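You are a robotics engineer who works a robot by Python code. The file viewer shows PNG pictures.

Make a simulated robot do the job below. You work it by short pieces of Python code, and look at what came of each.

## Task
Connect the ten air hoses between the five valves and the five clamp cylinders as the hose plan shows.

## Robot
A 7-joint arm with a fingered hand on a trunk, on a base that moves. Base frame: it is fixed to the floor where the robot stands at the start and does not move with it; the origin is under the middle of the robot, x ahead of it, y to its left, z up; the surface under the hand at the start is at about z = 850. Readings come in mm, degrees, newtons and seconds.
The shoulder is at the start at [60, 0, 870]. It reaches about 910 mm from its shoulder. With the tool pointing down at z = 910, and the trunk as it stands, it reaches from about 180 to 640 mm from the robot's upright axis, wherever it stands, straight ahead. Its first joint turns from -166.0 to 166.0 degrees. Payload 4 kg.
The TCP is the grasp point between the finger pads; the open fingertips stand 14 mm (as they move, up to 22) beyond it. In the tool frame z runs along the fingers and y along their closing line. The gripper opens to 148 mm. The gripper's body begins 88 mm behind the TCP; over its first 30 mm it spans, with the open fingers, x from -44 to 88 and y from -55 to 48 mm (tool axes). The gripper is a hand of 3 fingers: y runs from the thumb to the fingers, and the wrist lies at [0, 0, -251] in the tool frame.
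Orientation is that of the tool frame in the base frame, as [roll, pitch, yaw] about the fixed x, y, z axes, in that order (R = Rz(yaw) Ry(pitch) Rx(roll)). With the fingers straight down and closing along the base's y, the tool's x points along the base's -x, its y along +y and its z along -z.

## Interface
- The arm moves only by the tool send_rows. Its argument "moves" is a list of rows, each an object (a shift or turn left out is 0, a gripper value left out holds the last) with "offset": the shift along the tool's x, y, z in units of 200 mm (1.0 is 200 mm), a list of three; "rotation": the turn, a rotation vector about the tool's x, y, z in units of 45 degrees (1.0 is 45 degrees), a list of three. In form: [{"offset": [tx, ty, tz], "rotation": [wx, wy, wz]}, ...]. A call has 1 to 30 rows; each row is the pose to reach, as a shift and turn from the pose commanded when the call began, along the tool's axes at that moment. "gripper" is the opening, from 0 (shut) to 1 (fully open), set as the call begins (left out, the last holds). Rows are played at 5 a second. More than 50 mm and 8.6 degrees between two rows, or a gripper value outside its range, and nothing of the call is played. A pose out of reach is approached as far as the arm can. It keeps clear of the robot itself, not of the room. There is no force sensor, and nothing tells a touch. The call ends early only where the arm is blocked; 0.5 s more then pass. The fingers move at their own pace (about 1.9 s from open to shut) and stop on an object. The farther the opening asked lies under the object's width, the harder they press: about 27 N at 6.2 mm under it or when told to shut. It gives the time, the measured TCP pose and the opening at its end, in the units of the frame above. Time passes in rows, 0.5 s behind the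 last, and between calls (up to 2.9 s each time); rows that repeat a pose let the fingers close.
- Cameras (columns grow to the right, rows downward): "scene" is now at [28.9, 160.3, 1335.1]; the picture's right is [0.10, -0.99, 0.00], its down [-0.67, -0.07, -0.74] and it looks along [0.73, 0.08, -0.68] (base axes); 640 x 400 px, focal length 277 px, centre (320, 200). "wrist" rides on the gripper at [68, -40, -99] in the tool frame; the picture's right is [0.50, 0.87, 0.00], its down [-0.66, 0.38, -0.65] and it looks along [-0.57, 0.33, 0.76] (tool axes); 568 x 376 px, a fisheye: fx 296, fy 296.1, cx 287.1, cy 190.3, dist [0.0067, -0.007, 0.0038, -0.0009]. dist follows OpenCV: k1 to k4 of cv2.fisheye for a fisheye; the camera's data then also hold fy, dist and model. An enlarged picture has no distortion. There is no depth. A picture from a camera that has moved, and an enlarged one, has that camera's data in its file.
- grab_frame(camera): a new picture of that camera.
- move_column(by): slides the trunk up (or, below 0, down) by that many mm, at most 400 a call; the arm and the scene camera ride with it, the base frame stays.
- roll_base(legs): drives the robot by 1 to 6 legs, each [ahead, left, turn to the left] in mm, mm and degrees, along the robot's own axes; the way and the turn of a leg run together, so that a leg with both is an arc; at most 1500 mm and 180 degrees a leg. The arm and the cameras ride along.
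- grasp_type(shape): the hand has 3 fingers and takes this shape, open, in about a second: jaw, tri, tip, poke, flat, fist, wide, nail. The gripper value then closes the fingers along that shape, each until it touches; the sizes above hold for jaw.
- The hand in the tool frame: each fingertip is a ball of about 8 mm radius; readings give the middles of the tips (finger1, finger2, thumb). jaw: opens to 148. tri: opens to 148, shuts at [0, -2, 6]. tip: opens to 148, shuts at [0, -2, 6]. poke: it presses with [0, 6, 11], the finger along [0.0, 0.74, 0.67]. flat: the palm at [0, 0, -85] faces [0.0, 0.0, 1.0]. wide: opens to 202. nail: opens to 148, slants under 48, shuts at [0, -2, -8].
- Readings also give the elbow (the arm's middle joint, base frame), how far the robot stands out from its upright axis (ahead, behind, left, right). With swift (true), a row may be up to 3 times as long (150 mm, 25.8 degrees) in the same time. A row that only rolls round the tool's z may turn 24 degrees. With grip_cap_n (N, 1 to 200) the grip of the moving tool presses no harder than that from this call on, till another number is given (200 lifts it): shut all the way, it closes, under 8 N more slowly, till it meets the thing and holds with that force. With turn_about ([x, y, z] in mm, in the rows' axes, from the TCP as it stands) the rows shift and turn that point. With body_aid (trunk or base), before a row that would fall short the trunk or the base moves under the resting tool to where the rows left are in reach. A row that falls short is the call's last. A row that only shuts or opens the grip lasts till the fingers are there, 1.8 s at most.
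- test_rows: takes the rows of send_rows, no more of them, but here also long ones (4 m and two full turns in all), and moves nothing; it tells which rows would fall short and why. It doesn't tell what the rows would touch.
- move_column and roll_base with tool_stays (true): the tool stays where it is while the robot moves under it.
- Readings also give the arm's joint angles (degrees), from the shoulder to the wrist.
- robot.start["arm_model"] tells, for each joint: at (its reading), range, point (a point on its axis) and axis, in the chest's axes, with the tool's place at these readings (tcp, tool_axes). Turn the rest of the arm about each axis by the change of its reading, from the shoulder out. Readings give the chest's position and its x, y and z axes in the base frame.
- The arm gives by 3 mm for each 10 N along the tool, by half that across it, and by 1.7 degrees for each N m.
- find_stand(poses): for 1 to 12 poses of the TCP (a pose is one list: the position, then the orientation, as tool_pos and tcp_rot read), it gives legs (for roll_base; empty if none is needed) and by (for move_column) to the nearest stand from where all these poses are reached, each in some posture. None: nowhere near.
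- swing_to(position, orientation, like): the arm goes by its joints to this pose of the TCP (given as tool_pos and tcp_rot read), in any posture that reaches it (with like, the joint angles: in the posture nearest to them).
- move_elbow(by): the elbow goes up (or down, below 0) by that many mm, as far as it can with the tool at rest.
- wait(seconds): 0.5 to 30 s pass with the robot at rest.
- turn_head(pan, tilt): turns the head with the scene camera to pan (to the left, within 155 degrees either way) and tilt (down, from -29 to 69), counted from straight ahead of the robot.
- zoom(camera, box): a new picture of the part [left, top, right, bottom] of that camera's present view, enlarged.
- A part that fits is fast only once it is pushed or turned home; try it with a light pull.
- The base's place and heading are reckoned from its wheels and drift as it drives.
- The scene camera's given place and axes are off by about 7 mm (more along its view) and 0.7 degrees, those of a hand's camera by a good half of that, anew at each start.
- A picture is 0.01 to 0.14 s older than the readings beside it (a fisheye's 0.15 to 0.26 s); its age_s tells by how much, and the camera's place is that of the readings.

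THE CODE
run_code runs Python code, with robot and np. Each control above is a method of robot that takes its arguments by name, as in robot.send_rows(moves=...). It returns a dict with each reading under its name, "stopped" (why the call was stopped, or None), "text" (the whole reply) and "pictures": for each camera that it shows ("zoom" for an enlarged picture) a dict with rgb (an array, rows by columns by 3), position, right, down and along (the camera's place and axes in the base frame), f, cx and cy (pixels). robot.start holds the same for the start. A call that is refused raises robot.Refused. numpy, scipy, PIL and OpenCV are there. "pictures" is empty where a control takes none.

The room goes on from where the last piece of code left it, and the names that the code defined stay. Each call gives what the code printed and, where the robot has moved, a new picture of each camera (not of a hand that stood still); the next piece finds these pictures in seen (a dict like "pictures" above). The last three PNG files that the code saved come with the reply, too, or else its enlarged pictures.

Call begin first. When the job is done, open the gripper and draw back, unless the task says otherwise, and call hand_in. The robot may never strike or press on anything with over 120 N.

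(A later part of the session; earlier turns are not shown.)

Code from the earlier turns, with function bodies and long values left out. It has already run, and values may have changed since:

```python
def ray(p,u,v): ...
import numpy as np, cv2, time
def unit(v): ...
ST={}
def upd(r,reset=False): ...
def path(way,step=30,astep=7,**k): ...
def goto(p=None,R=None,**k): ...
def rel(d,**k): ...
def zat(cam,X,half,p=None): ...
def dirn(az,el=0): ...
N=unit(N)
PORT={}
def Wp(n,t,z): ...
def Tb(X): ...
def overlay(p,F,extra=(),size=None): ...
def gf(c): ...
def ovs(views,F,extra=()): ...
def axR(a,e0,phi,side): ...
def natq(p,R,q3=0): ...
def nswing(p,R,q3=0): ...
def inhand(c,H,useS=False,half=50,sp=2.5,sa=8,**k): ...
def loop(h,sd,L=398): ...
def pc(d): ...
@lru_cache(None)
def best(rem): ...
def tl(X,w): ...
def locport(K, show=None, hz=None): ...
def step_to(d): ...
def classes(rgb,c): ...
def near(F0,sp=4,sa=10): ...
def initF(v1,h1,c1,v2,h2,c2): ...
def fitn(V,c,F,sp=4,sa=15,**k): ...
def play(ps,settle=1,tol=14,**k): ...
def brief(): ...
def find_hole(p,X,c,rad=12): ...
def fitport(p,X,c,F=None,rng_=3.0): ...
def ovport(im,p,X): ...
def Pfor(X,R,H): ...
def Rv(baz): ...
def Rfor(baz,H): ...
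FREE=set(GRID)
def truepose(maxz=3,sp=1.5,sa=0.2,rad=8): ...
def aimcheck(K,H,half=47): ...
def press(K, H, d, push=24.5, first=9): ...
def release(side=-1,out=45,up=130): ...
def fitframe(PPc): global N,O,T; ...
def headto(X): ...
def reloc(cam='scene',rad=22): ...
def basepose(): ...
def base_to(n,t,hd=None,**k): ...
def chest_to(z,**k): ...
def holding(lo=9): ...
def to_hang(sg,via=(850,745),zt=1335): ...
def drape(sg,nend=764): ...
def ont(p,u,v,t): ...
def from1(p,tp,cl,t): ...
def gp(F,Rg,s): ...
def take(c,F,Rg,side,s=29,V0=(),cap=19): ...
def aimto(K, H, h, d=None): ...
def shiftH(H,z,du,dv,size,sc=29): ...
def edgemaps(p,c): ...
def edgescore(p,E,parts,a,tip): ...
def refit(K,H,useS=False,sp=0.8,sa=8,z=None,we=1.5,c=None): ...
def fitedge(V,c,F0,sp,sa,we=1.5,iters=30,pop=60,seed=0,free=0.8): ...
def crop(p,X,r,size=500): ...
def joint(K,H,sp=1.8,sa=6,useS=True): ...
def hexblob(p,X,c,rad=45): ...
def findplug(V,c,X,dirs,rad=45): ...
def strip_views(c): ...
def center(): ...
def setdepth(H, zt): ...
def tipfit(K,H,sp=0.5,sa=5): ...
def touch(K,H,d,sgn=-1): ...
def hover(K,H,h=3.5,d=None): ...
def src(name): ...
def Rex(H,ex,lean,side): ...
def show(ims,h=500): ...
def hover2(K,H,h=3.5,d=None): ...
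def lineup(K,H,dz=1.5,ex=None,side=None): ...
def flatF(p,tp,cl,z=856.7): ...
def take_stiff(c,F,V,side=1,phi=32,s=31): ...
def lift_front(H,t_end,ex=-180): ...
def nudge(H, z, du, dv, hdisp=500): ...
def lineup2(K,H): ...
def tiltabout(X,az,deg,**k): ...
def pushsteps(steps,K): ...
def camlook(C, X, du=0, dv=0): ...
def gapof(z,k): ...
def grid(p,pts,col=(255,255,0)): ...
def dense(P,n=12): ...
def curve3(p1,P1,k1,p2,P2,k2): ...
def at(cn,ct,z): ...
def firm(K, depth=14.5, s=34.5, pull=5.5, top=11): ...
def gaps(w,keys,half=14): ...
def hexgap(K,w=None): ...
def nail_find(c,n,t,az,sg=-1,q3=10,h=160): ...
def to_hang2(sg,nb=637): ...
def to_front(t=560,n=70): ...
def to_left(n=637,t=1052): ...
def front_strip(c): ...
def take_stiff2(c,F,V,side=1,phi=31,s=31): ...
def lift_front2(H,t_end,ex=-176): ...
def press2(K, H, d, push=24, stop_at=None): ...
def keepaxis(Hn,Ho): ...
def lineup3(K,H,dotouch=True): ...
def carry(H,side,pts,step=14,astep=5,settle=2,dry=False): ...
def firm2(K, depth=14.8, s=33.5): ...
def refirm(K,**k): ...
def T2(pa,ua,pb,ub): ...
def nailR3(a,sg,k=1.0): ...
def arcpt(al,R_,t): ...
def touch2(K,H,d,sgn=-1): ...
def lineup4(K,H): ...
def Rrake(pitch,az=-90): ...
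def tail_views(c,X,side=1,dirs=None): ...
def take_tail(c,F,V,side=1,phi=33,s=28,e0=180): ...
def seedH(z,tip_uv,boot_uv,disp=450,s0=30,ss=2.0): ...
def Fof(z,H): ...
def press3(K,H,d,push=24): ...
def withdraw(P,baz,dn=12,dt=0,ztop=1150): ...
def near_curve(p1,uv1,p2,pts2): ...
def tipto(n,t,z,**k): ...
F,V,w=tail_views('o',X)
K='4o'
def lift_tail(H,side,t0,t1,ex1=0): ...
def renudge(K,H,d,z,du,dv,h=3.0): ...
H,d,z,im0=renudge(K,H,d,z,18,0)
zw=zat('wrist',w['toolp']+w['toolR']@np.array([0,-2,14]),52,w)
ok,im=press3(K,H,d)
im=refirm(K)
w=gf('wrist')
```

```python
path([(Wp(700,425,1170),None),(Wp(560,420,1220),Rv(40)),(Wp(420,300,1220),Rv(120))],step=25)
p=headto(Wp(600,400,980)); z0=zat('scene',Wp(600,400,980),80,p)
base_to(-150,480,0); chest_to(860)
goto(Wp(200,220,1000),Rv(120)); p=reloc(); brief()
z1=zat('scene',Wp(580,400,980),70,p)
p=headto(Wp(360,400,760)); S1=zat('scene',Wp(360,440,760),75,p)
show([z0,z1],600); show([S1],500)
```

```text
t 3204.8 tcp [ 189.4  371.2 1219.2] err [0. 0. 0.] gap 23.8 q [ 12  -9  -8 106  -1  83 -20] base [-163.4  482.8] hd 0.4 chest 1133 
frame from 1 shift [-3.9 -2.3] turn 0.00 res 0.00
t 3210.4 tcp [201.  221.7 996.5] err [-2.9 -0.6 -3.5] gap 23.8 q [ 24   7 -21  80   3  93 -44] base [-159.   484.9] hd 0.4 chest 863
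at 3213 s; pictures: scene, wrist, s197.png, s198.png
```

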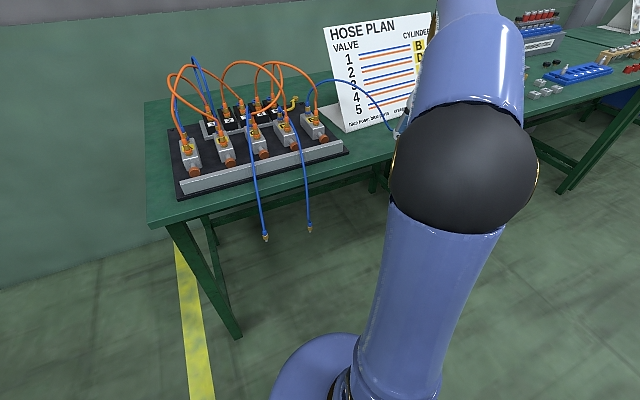

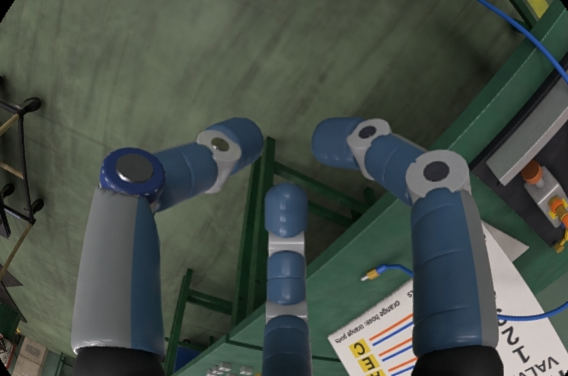

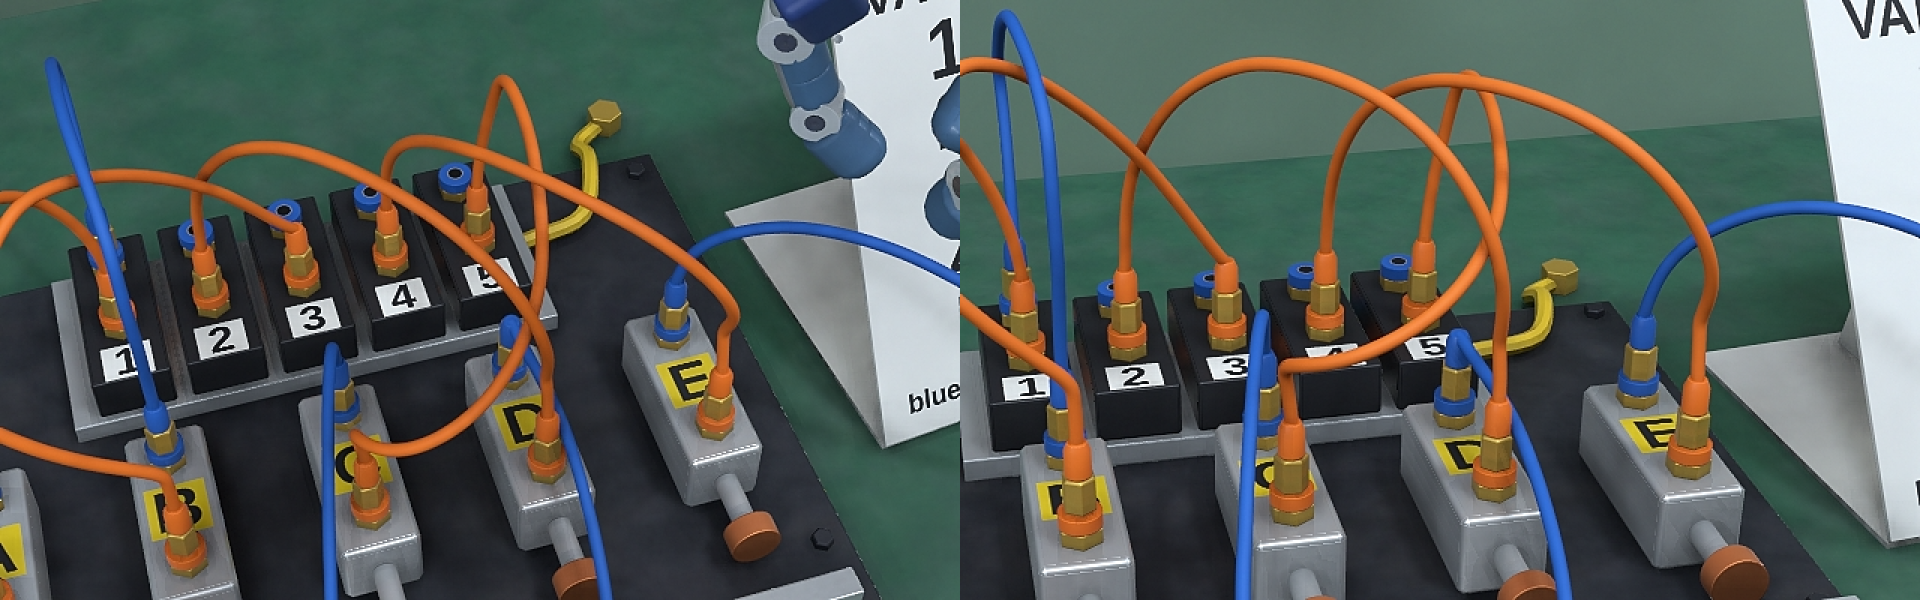

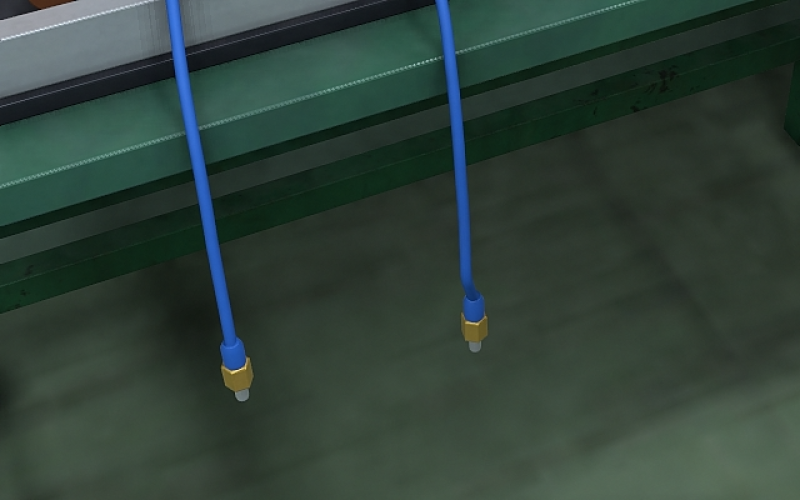

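```python
k=400/500; o,dv=ray(S1,475*k,332*k); Xs=[o+dv*(Wp(360,0,0)-o)@N/(dv@N)]; X=Xs[0]; print(Tb(X))
F,V,w=tail_views('b',X,dirs=[dirn(0,60),dirn(0,85),dirn(180,65),dirn(90,65)])
show(ovs(V,F)+[w],500)
```

```text
[ 680.6 1080.1 1991.3]
STOPPED None want [ 240.  1080.1  900. ] at [ 237.5 1030.1  904.5] ['out of reach, approached as far as the arm can: row 4 (row 4: the arm is stretched; short by 25.0 mm and 1.0 degrees)'] [-60.6  59.2  33.3  13.9 -47.9 101.3  64.3]
Traceback (most recent call last):
  File "code322", line 2, in <module>
    F,V,w=tail_views('b',X,dirs=[dirn(0,60),dirn(0,85),dirn(180,65),dirn(90,65)])
          ~~~~~~~~~~^^^^^^^^^^^^^^^^^^^^^^^^^^^^^^^^^^^^^^^^^^^^^^^^^^^^^^^^^^^^^
  File "code298", line 9, in tail_views
    goto(Wp(240,Tb(X)[1],900),R1,step=25); goto(P1,R1,step=15,settle=2); w=anchor(); V=[zat('wrist',X,65,w)]
    ~~~~^^^^^^^^^^^^^^^^^^^^^^^^^^^^^^^^^
RuntimeError: stopped
at 3222 s; pictures: scene, wrist
```

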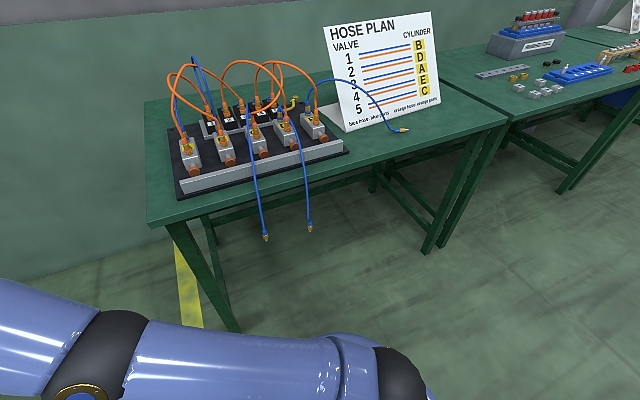

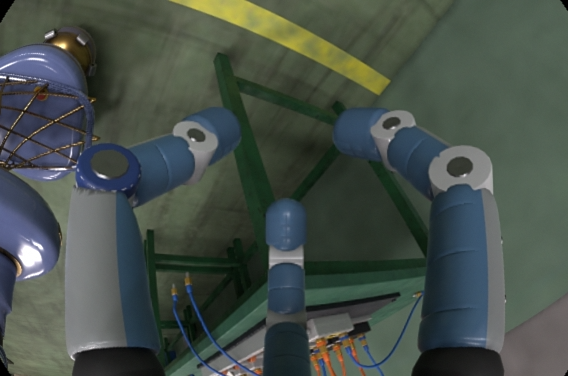

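```python
def on_n(p,u,v,n):
    o,dv=ray(p,u,v); return o+dv*(((Wp(n,0,0)-o)@N)/(dv@N))
X=on_n(S1,475*k,332*k,360); print(Tb(X)); x=Tb(X)
assert 330<x[0]<390 and 200<x[1]<600 and 620<x[2]<780
goto(Wp(230,700,920),None,step=30)
nswing(Wp(225,420,920),axR(dirn(0,80),dirn(180),30,1),q3=10)
F,V,w=tail_views('b',X,dirs=[dirn(0,60),dirn(0,85),dirn(180,65),dirn(90,65)])
show(ovs(V,F)+[w],500)
```

```text
[360.  400.7 673.8]
like [ 14.7 -19.7  -0.7 122.6   5.7  57.9 -17.1] 0.0
t 3226.3 tcp [226.  419.7 919.6] err [0. 0. 0.] gap 44.1 q [ 13 -20  -2 122   5  58 -17] base [-159.   484.9] hd 0.4 chest 861 
hex at [357.1 402.1 681. ] [0.1, 0.1]
tip [356.5 401.9 662.3] hosedir az,el [-27.9  89.6] score 795
t 3233.1 tcp [316.8 387.8 719.8] err [-1.6  0.1 -0.5] gap 44.1 q [ 23  14   8 124   3  28 -73] base [-159.   484.9] hd 0.4 chest 861
at 3233 s; pictures: scene, wrist, s199.png
```

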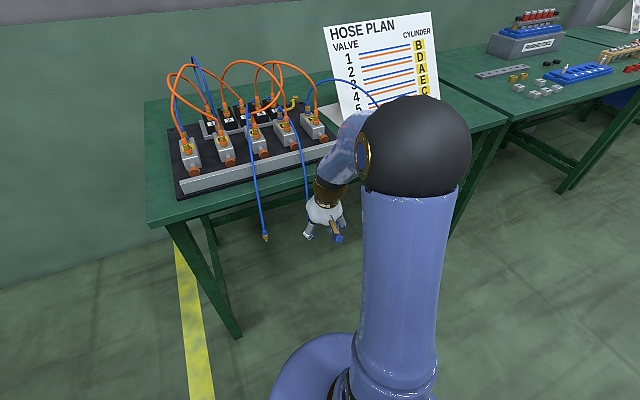

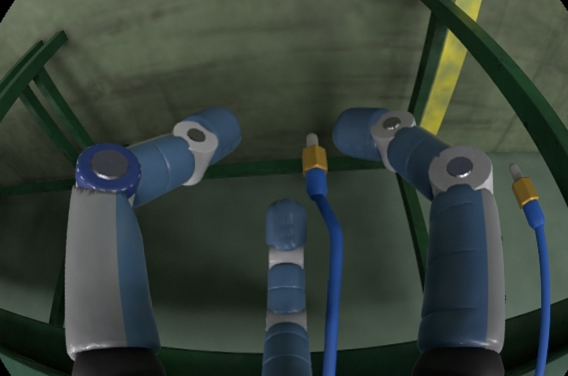

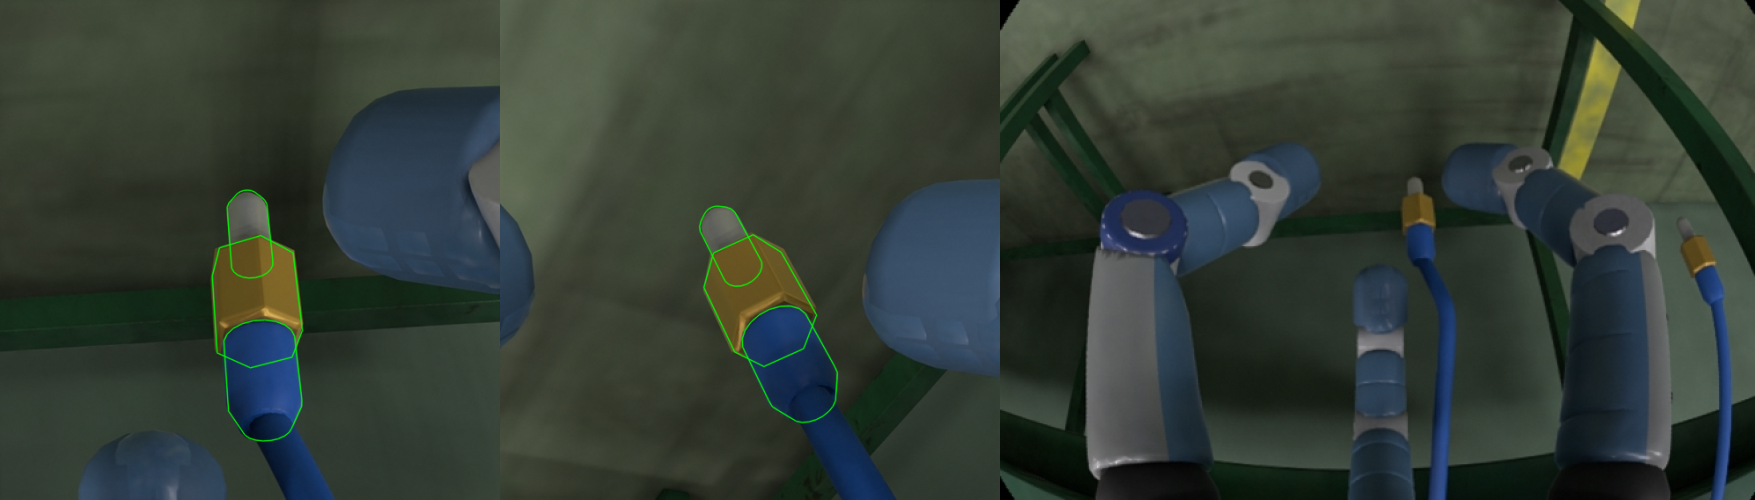

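```python
rel(-12*N,step=8)
H,ims=take_tail('b',F,V,side=1,phi=34,s=28,e0=178)
show(ims+[gf('wrist')],500)
```

```text
tip [356.7 403.2 663.4] hosedir az,el [-129.9   89.6] score 1194
gap 23.8 r [20.2 20.3 19.9] z [5.9 5.9 5.5] tcp [355.5 403.5 695.2] err [ 1.3  0.4 -1.8]
gap 8.9 r [11.9 13.6  9.2] z [4.6 5.3 4.9] tcp [355.4 403.4 695.1] err [ 1.3  0.2 -1.8]
tip [369.  403.8 664.8] hosedir az,el [-174.    71.9] score 213 | in tool [ 0.8 -5.6 32.8] [-0.04, 0.271, -0.962] phi 15.9
s [29.8 30.3 25.8] up [-3.5 -4.5 11. ] lat [ 10.7 -11.3   0.7] d [11.2 12.2 11. ]
t 3244.4 tcp [354.6 403.6 695.1] err [ 0.4  0.5 -1.9] gap 8.9 q [ 51  22  41 134  53  -8 -68] base [-159.   484.9] hd 0.4 chest 861
at 3244 s; pictures: scene, wrist, s200.png
```

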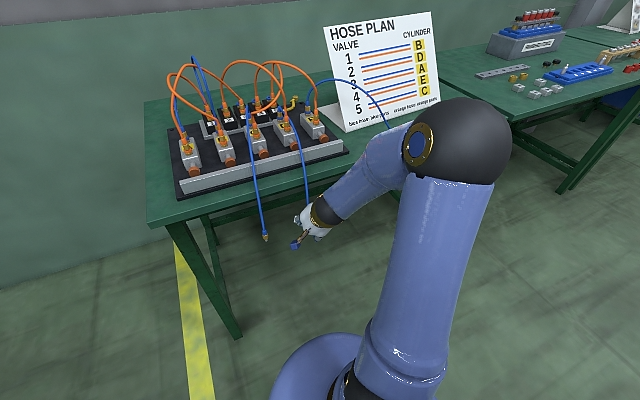

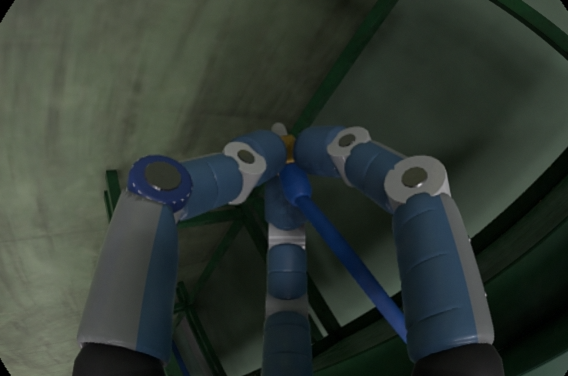

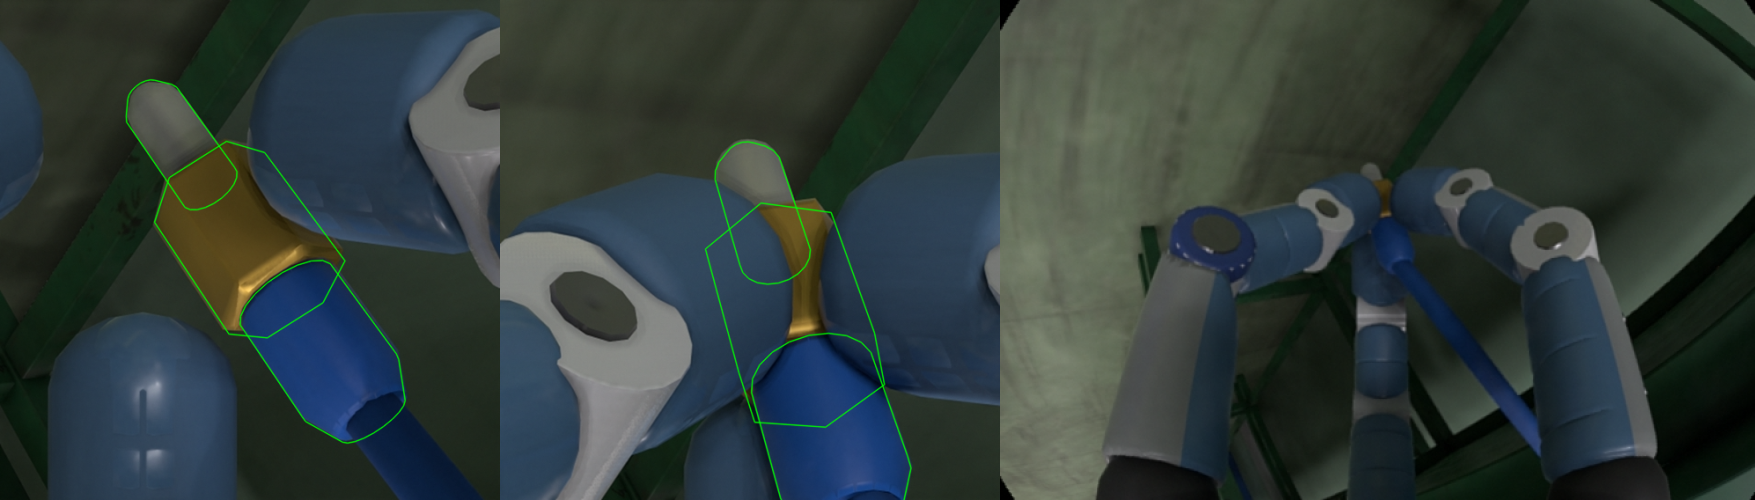

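```python
K='2b'
pts0=[(345,402,685,0,-6),(322,398,760,0,8),(315,390,860,0,22),(335,375,960,0,28)]
carry(H,1,pts0,dry=True); carry(H,1,pts0,step=14,astep=4)
chest_to(1140,tool_stays=True); holding(5)
carry(H,1,[(360,360,1050,3,28),(425,352,1110,3,26)],step=14,astep=4)
base_to(10,470,tool_stays=True); holding(5)
a=headto(Wp(580,400,1030)); show([zat('scene',Wp(560,390,1050),85,a),gf('wrist')],550)
```

```text
every row is in reach
fingertips at the last pose, as now bent (base frame): [[223.0, 476.0, 983.0], [230.0, 456.0, 984.0], [212.0, 463.0, 987.0]]
t 3250.2 tcp [347.3 373.1 988.8] err [-0.1 -2.5 -2. ] gap 8.3 q [ -9  33 -43  50  16 114 -26] base [-159.   484.9] hd 0.4 chest 860 
t 3258.4 tcp [ 434.   354.1 1142.2] err [-2.3  1.   1. ] gap 8.4 q [ -3  49 -38  45  21 101 -27] base [-159.   484.9] hd 0.4 chest 1139 
t 3262.4 tcp [ 441.3  354.5 1141.5] err [0. 0. 0.] gap 8.5 q [-24  15 -46  98   4  79 -26] base [ 18.  472.5] hd 0.4 chest 1140
at 3263 s; pictures: scene, wrist, s201.png
```

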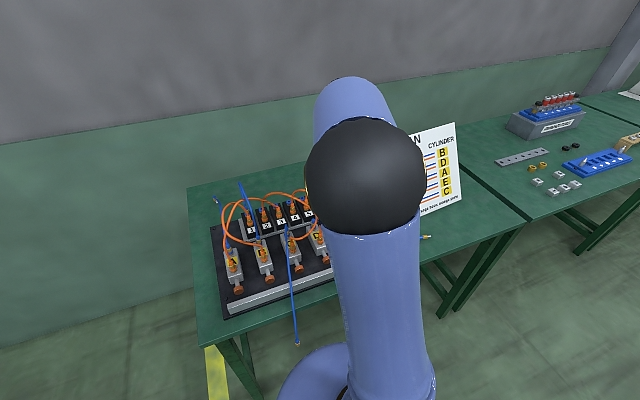

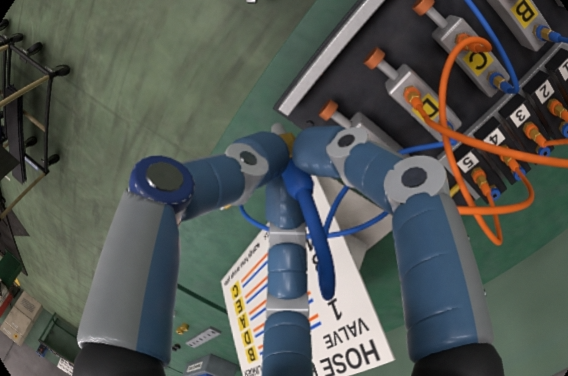

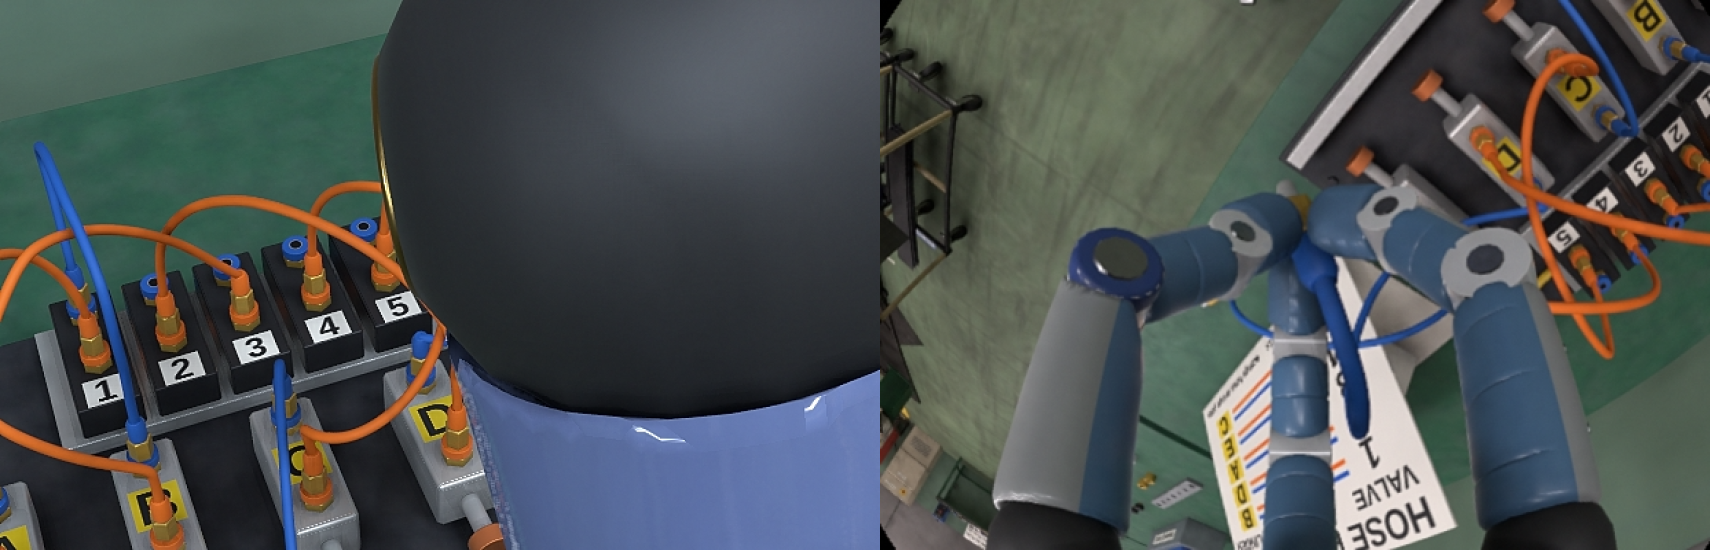

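```python
r=robot.move_elbow(by=150); upd(r); brief(); holding(5)
a=headto(Wp(560,350,1030)); show([zat('scene',Wp(540,350,1050),85,a),gf('wrist')],550)
```

```text
t 3263.9 tcp [ 441.5  354.4 1141.3] err [ 0.2 -0.1 -0.2] gap 8.2 q [-24  15 -46  98   4  79 -26] base [ 17.9 472.6] hd 0.4 chest 1140
at 3265 s; pictures: scene, wrist, s202.png
```

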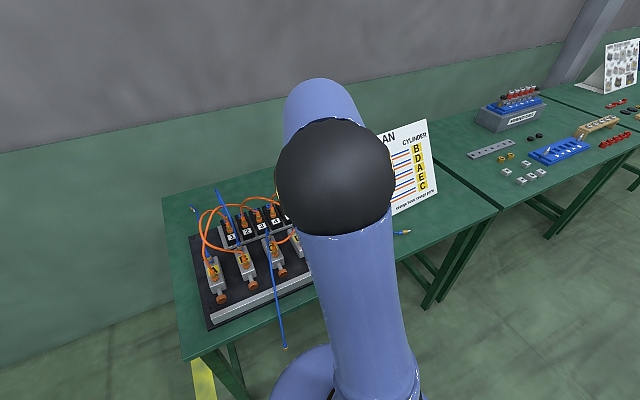

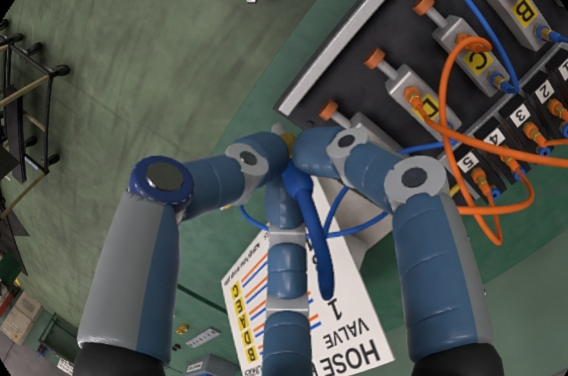

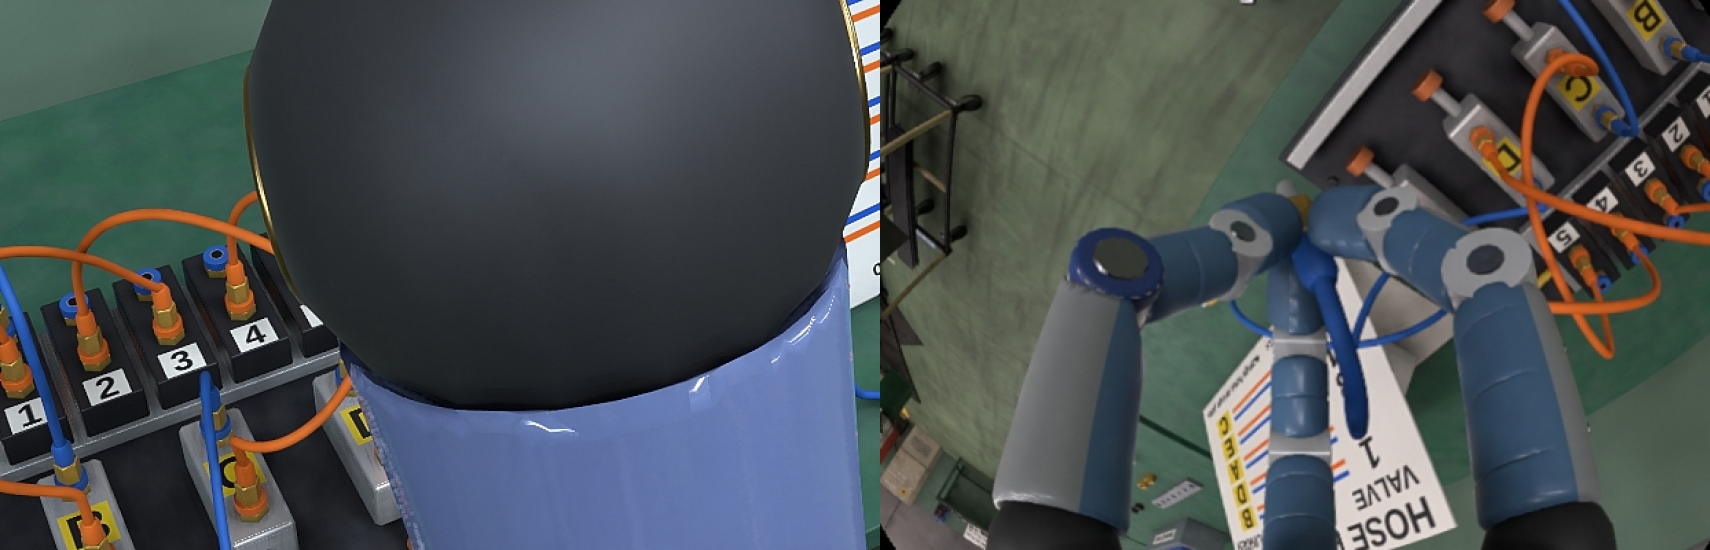

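```python
p=reloc()
pts=[(480,375,1165,-15,26),(555,420,1165,-55,26)]
carry(H,1,pts,dry=True); carry(H,1,pts,step=12,astep=4)
i0=gf('wrist')
base_to(105,480,tool_stays=True); holding(5)
a=headto(Wp(600,400,1030)); show([zat('scene',Wp(580,400,1060),85,a),i0,gf('wrist')],450)
```

```text
frame from 1 shift [0.9 0.5] turn 0.00 res 0.00
every row is in reach
fingertips at the last pose, as now bent (base frame): [[431.0, 560.0, 1190.0], [419.0, 544.0, 1191.0], [414.0, 562.0, 1193.0]]
t 3270.2 tcp [ 562.1  412.1 1195.4] err [ 0.1  1.1 -0.8] gap 8.0 q [-16  37 -49  61  30 103  29] base [ 16.9 472.1] hd 0.4 chest 1140 
t 3272.6 tcp [ 562.1  412.8 1194.8] err [0. 0. 0.] gap 7.9 q [-29  20 -56  86  20  93  27] base [105.6 478. ] hd 0.2 chest 1140
at 3274 s; pictures: scene, wrist, s203.png
```

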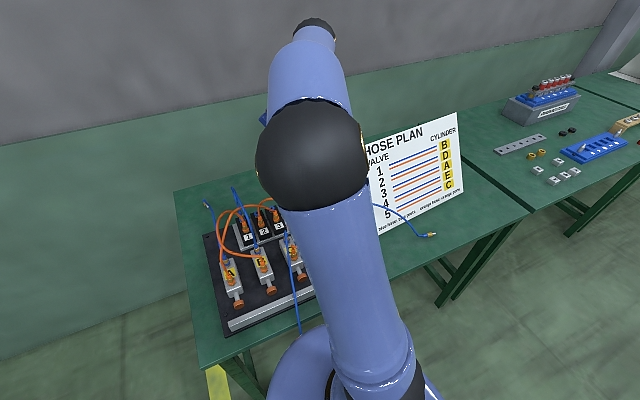

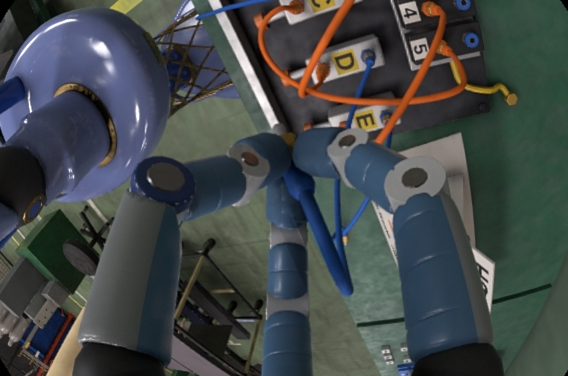

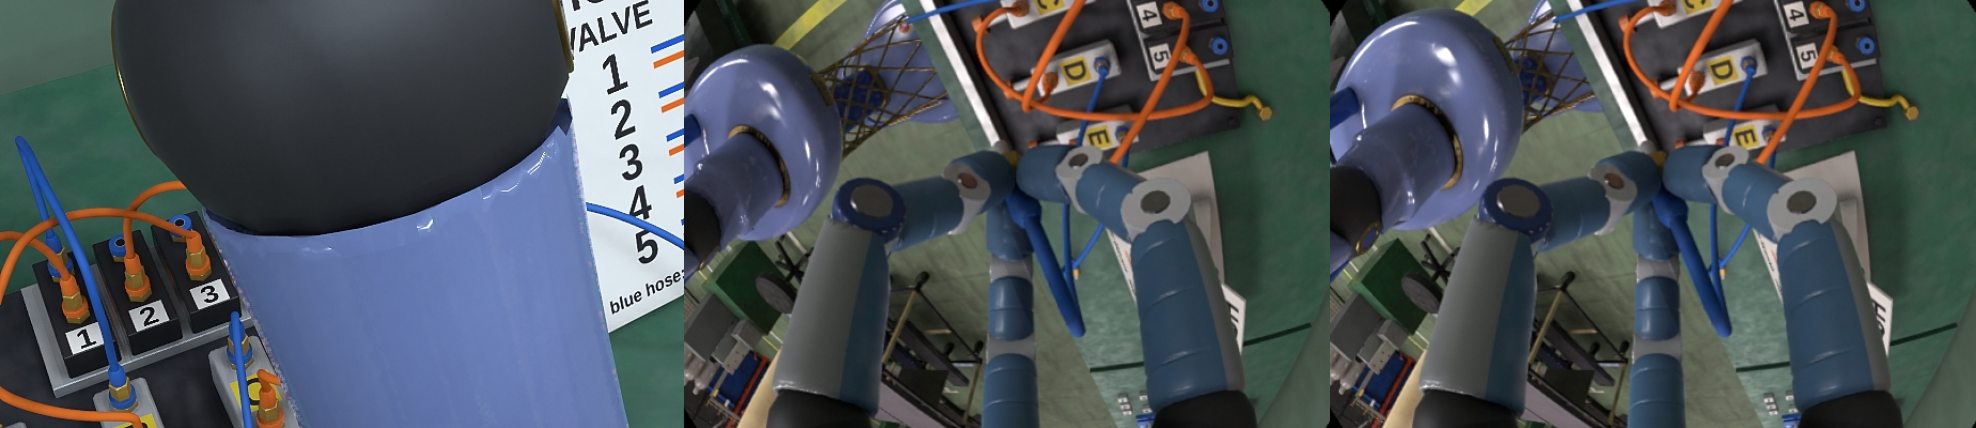

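```python
print(ST['r']['fingertips'])
w=gf('wrist'); zw=zat('wrist',w['toolp']+w['toolR']@np.array([0,-2,14]),52,w); show([zw,overlay(zw,Fof(zw,H))],600)
```

```text
[[10.3, 5.9, 4.6], [-11.7, 7.0, 5.3], [0.3, -6.0, 3.8]]
at 3274 s; pictures: s204.png
```

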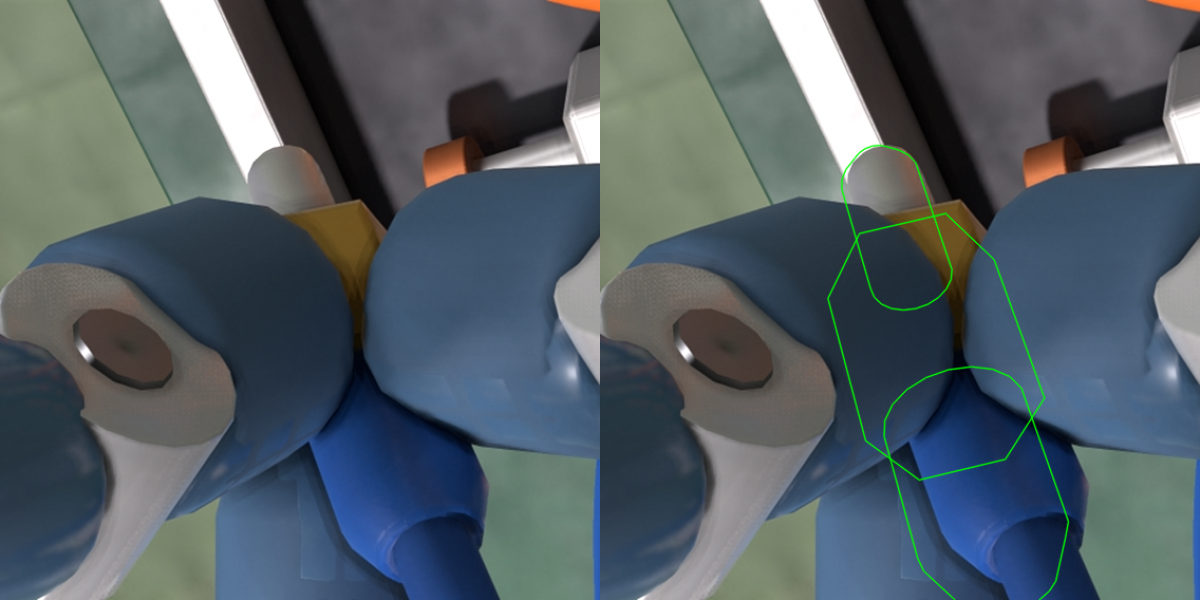

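```python
H=seedH(zw,(286,181),(436,550),600)
pts=[(620,450,1145,-100,26),(690,480,1105,-130,24),(755,505,1050,-148,15)]
carry(H,1,pts,dry=True); carry(H,1,pts[:2],step=12,astep=4)
i0=gf('wrist')
a=headto(Wp(650,450,1030)); show([zat('scene',Wp(640,450,1040),85,a),i0],550)
```

```text
seed [ 0.8 -5.3 33.6] phi 16.0 [ 0.   0.3 29.7  1.6  1.5] [-0.3  0.1 -0.7  0.3 -0.1  2.3  2.1]
every row is in reach
fingertips at the last pose, as now bent (base frame): [[583.0, 682.0, 1079.0], [567.0, 696.0, 1079.0], [585.0, 698.0, 1080.0]]
t 3278.2 tcp [ 680.9  474.  1138.3] err [-1.5  0.6  0.8] gap 7.9 q [-36  37 -65  82  41  79 101] base [105.3 477.9] hd 0.2 chest 1141
at 3280 s; pictures: scene, wrist, s205.png
```

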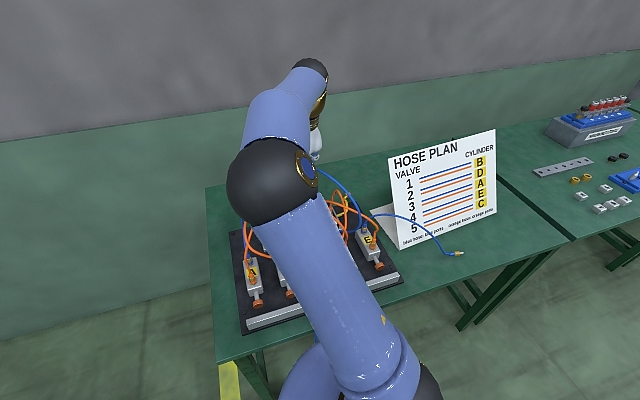

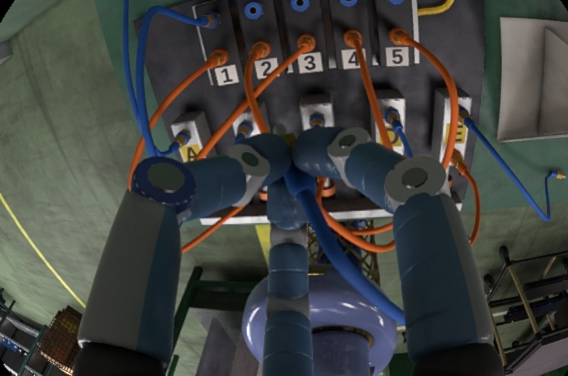

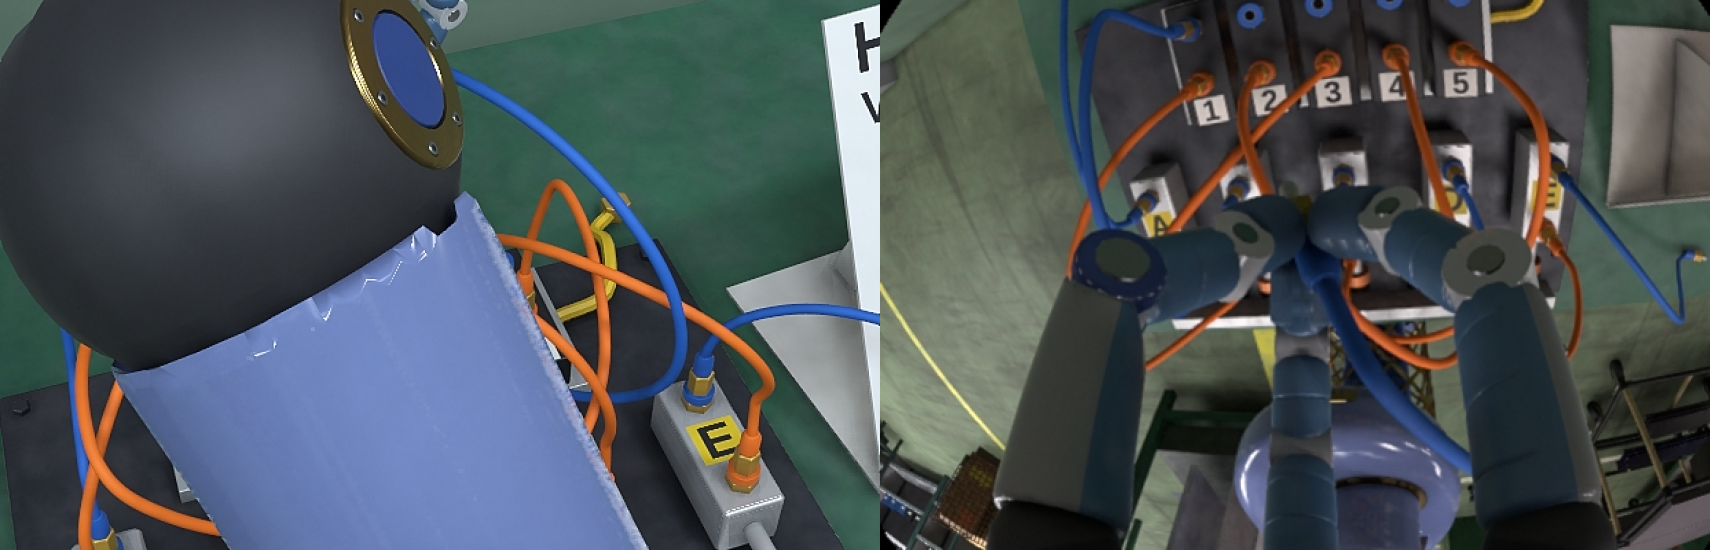

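```python
print(Tb(ST['r']['elbow']))
pts=[(750,505,1055,-146,16),(762,515,1000,-148,6),(754,521,958,-148,0)]
carry(H,1,pts,dry=True); carry(H,1,pts,step=10,astep=3)
w=gf('wrist'); zw=zat('wrist',w['toolp']+w['toolR']@np.array([0,-2,14]),52,w); a=gf('scene')
show([overlay(zw,Fof(zw,H)),w,a],450); print(ST['r']['fingertips'])
```

```text
[ 358.1  580.5 1402.2]
every row is in reach
fingertips at the last pose, as now bent (base frame): [[584.0, 703.0, 989.0], [568.0, 716.0, 989.0], [585.0, 719.0, 986.0]]
t 3284.6 tcp [756.8 523.5 992.2] err [ 0.1 -1.   0.5] gap 7.4 q [-19  74 -57  30  43 101 142] base [105.4 478. ] hd 0.2 chest 1141 
[[10.3, 5.9, 4.6], [-9.9, 6.8, 4.5], [-0.2, -7.1, 5.1]]
at 3285 s; pictures: scene, wrist, s206.png
```

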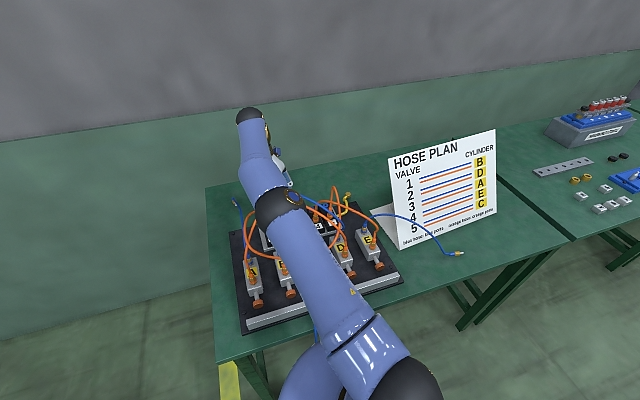

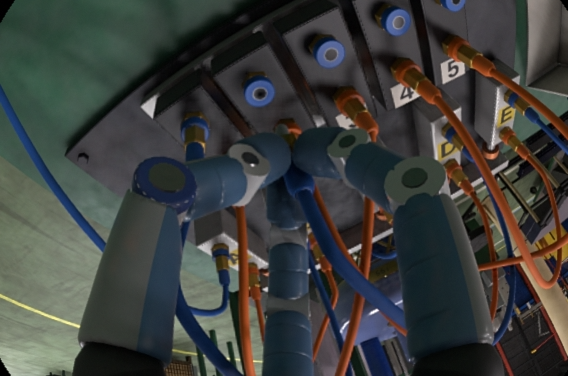

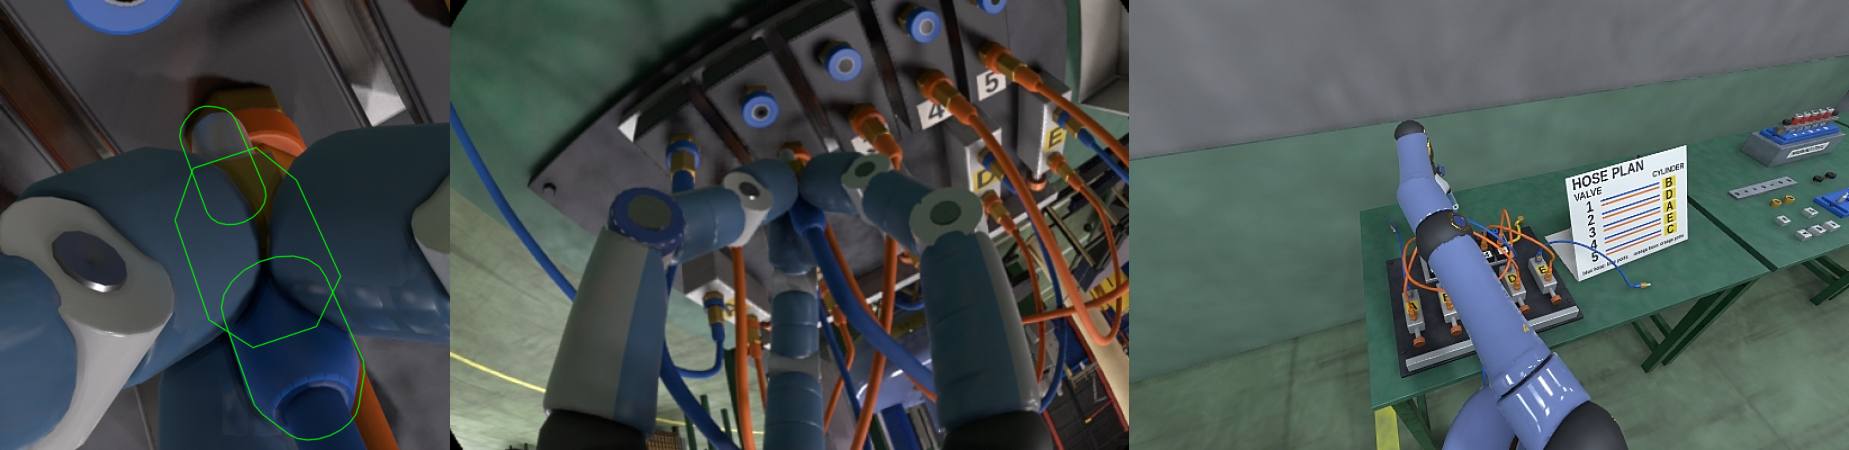

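```python
H=seedH(zw,(217,140),(314,407),450,s0=30.5)
carry(H,1,[(751,522,937,-148,0)],step=8,astep=3)
H,d,z,ims=lineup4(K,H); brief(); print(ST['r']['fingertips'])
w=gf('wrist'); zw=zat('wrist',w['toolp']+w['toolR']@np.array([0,-2,14]),52,w)
show(ims[:2]+[z,overlay(zw,Fof(zw,H))],490)
```

```text
seed [ 0.4 -4.1 34. ] phi 13.0 [ 0.   0.2 29.8  1.4  1.4] [-0.4  0.1 -0.9  0.2 -0.3  1.9  2. ]
t 3285.7 tcp [753.5 523.7 972.4] err [ 0.3 -1.5  1.3] gap 7.4 q [-26  72 -61  44  46  92 137] base [105.3 477.9] hd 0.2 chest 1141 
aim 2b ports 3 pnp [-1.7 -0.1 -0.5] ring shift [-0.1 -0. ] (233) tip-hole [ 0.4 -2.3 21.6] tilt 0.2
aim 2b ports 2 pnp [-1.2 -0.8  0.3] ring shift [ 0.3 -0.1] (190) tip-hole [1.1 1.  8.9] tilt 0.1
[(4, 1.2), (1.5, 2.2), (-1, 4.4)]
touch at -1 give 4.4 ports 0 tip in tool [ 0.4 -4.1 34. ] -> [-1.6 -3.1 38.1]
aim 2b ports 3 pnp [-1.1 -0.6  0.4] ring shift [-0.1 -0.1] (196) tip-hole [1.  7.2 5.6] tilt 0.2
aim 2b ports 2 pnp [-0.7 -0.4  0.9] ring shift [0.2 0.1] (168) tip-hole [-0.1 -0.4  2.8] tilt 0.2
t 3292.8 tcp [754.9 525.  956. ] err [ 1.2 -0.4  0.1] gap 7.5 q [-26  73 -60  44  46  91 138] base [105.4 478. ] hd 0.2 chest 1141 
[[10.3, 5.9, 4.6], [-9.9, 6.8, 4.5], [-0.2, -7.1, 5.1]]
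at 3293 s; pictures: scene, wrist, s207.png
```

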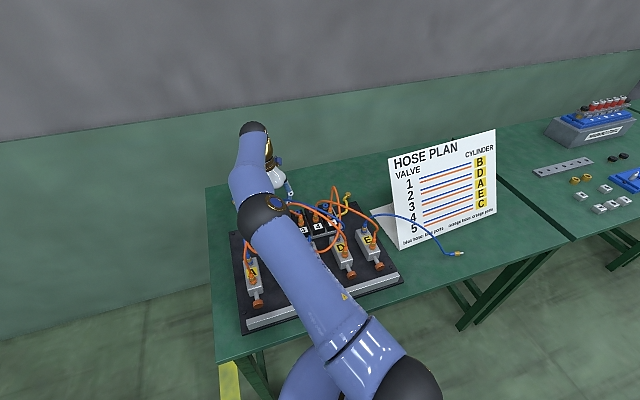

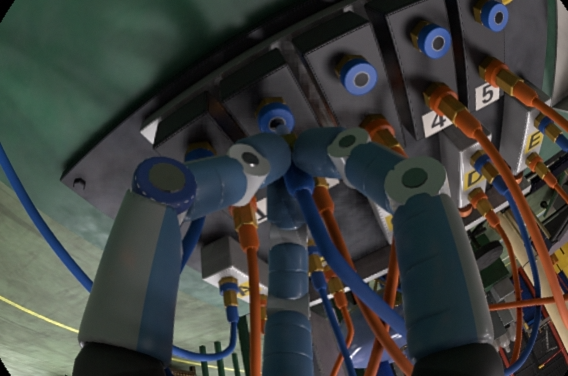

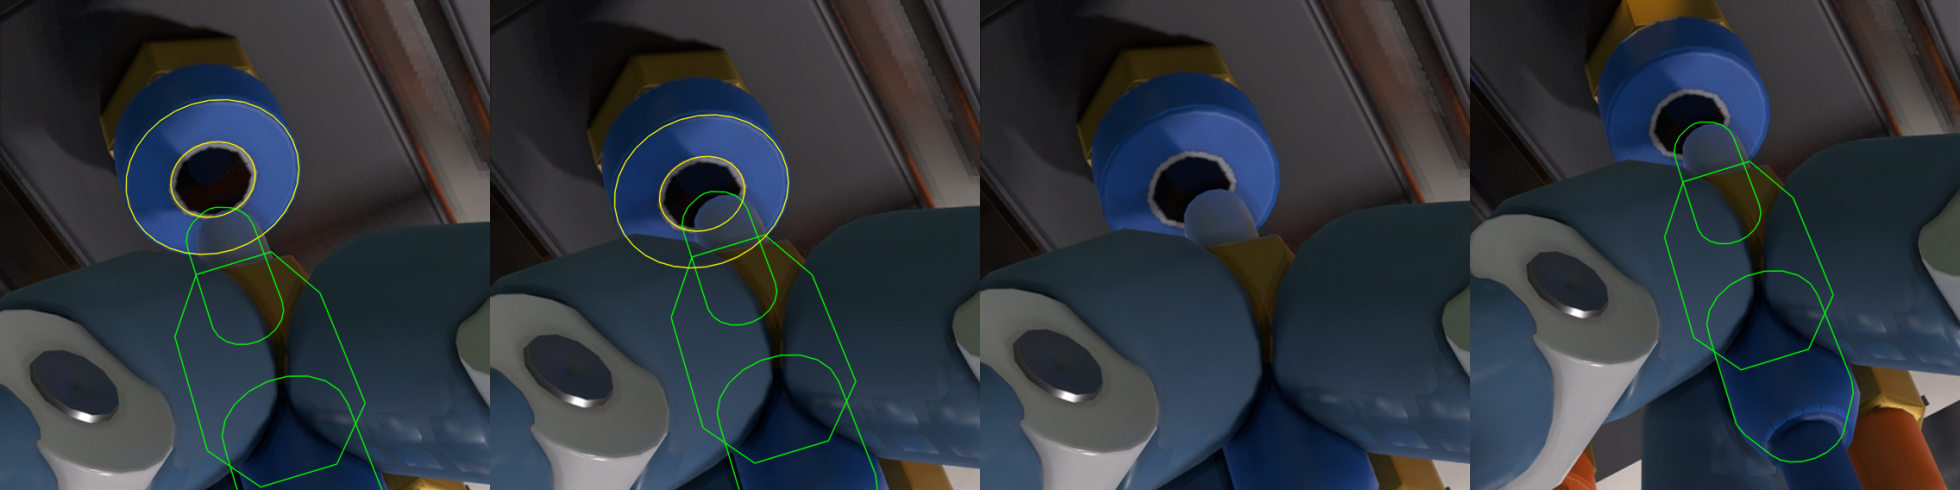

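```python
H1=(setdepth(H,37.4)[0],H[1]); d=d+ST['cR']@(H1[0]-H[0]); H=H1
H,d,z,im0=renudge(K,H,d,z,11,3)
ok,im=press3(K,H,d); print(ok); brief()
show([im0]+im,490)
```

```text
aim 2b ports 2 pnp [-2.  -1.3 -0.5] ring shift [0.3 0.2] (165) tip-hole [-0.8 -1.3  2.5] tilt 0.2
  cmd 7.0 reached 5.7 lateral [-0.6  0.1] gap 7.7
  cmd 12.0 reached 9.6 lateral [-1.  -1.2] gap 7.7
  cmd 18.0 reached 11.1 lateral [-0.5 -1.2] gap 7.8
  cmd 22.0 reached 15.1 lateral [ 0.6 -0.5] gap 7.8
  cmd 11.4 reached 14.8 lateral [ 0.1 -0.2] gap 8.1
  cmd 22.1 reached 16.1 lateral [-0.6 -0.4] gap 8.0
True
t 3302.6 tcp [754.9 526.6 937.7] err [ 1.  -0.3 -0.7] gap 8.0 q [-27  72 -58  50  47  86 135] base [105.3 477.9] hd 0.2 chest 1140
at 3303 s; pictures: scene, wrist, s208.png
```

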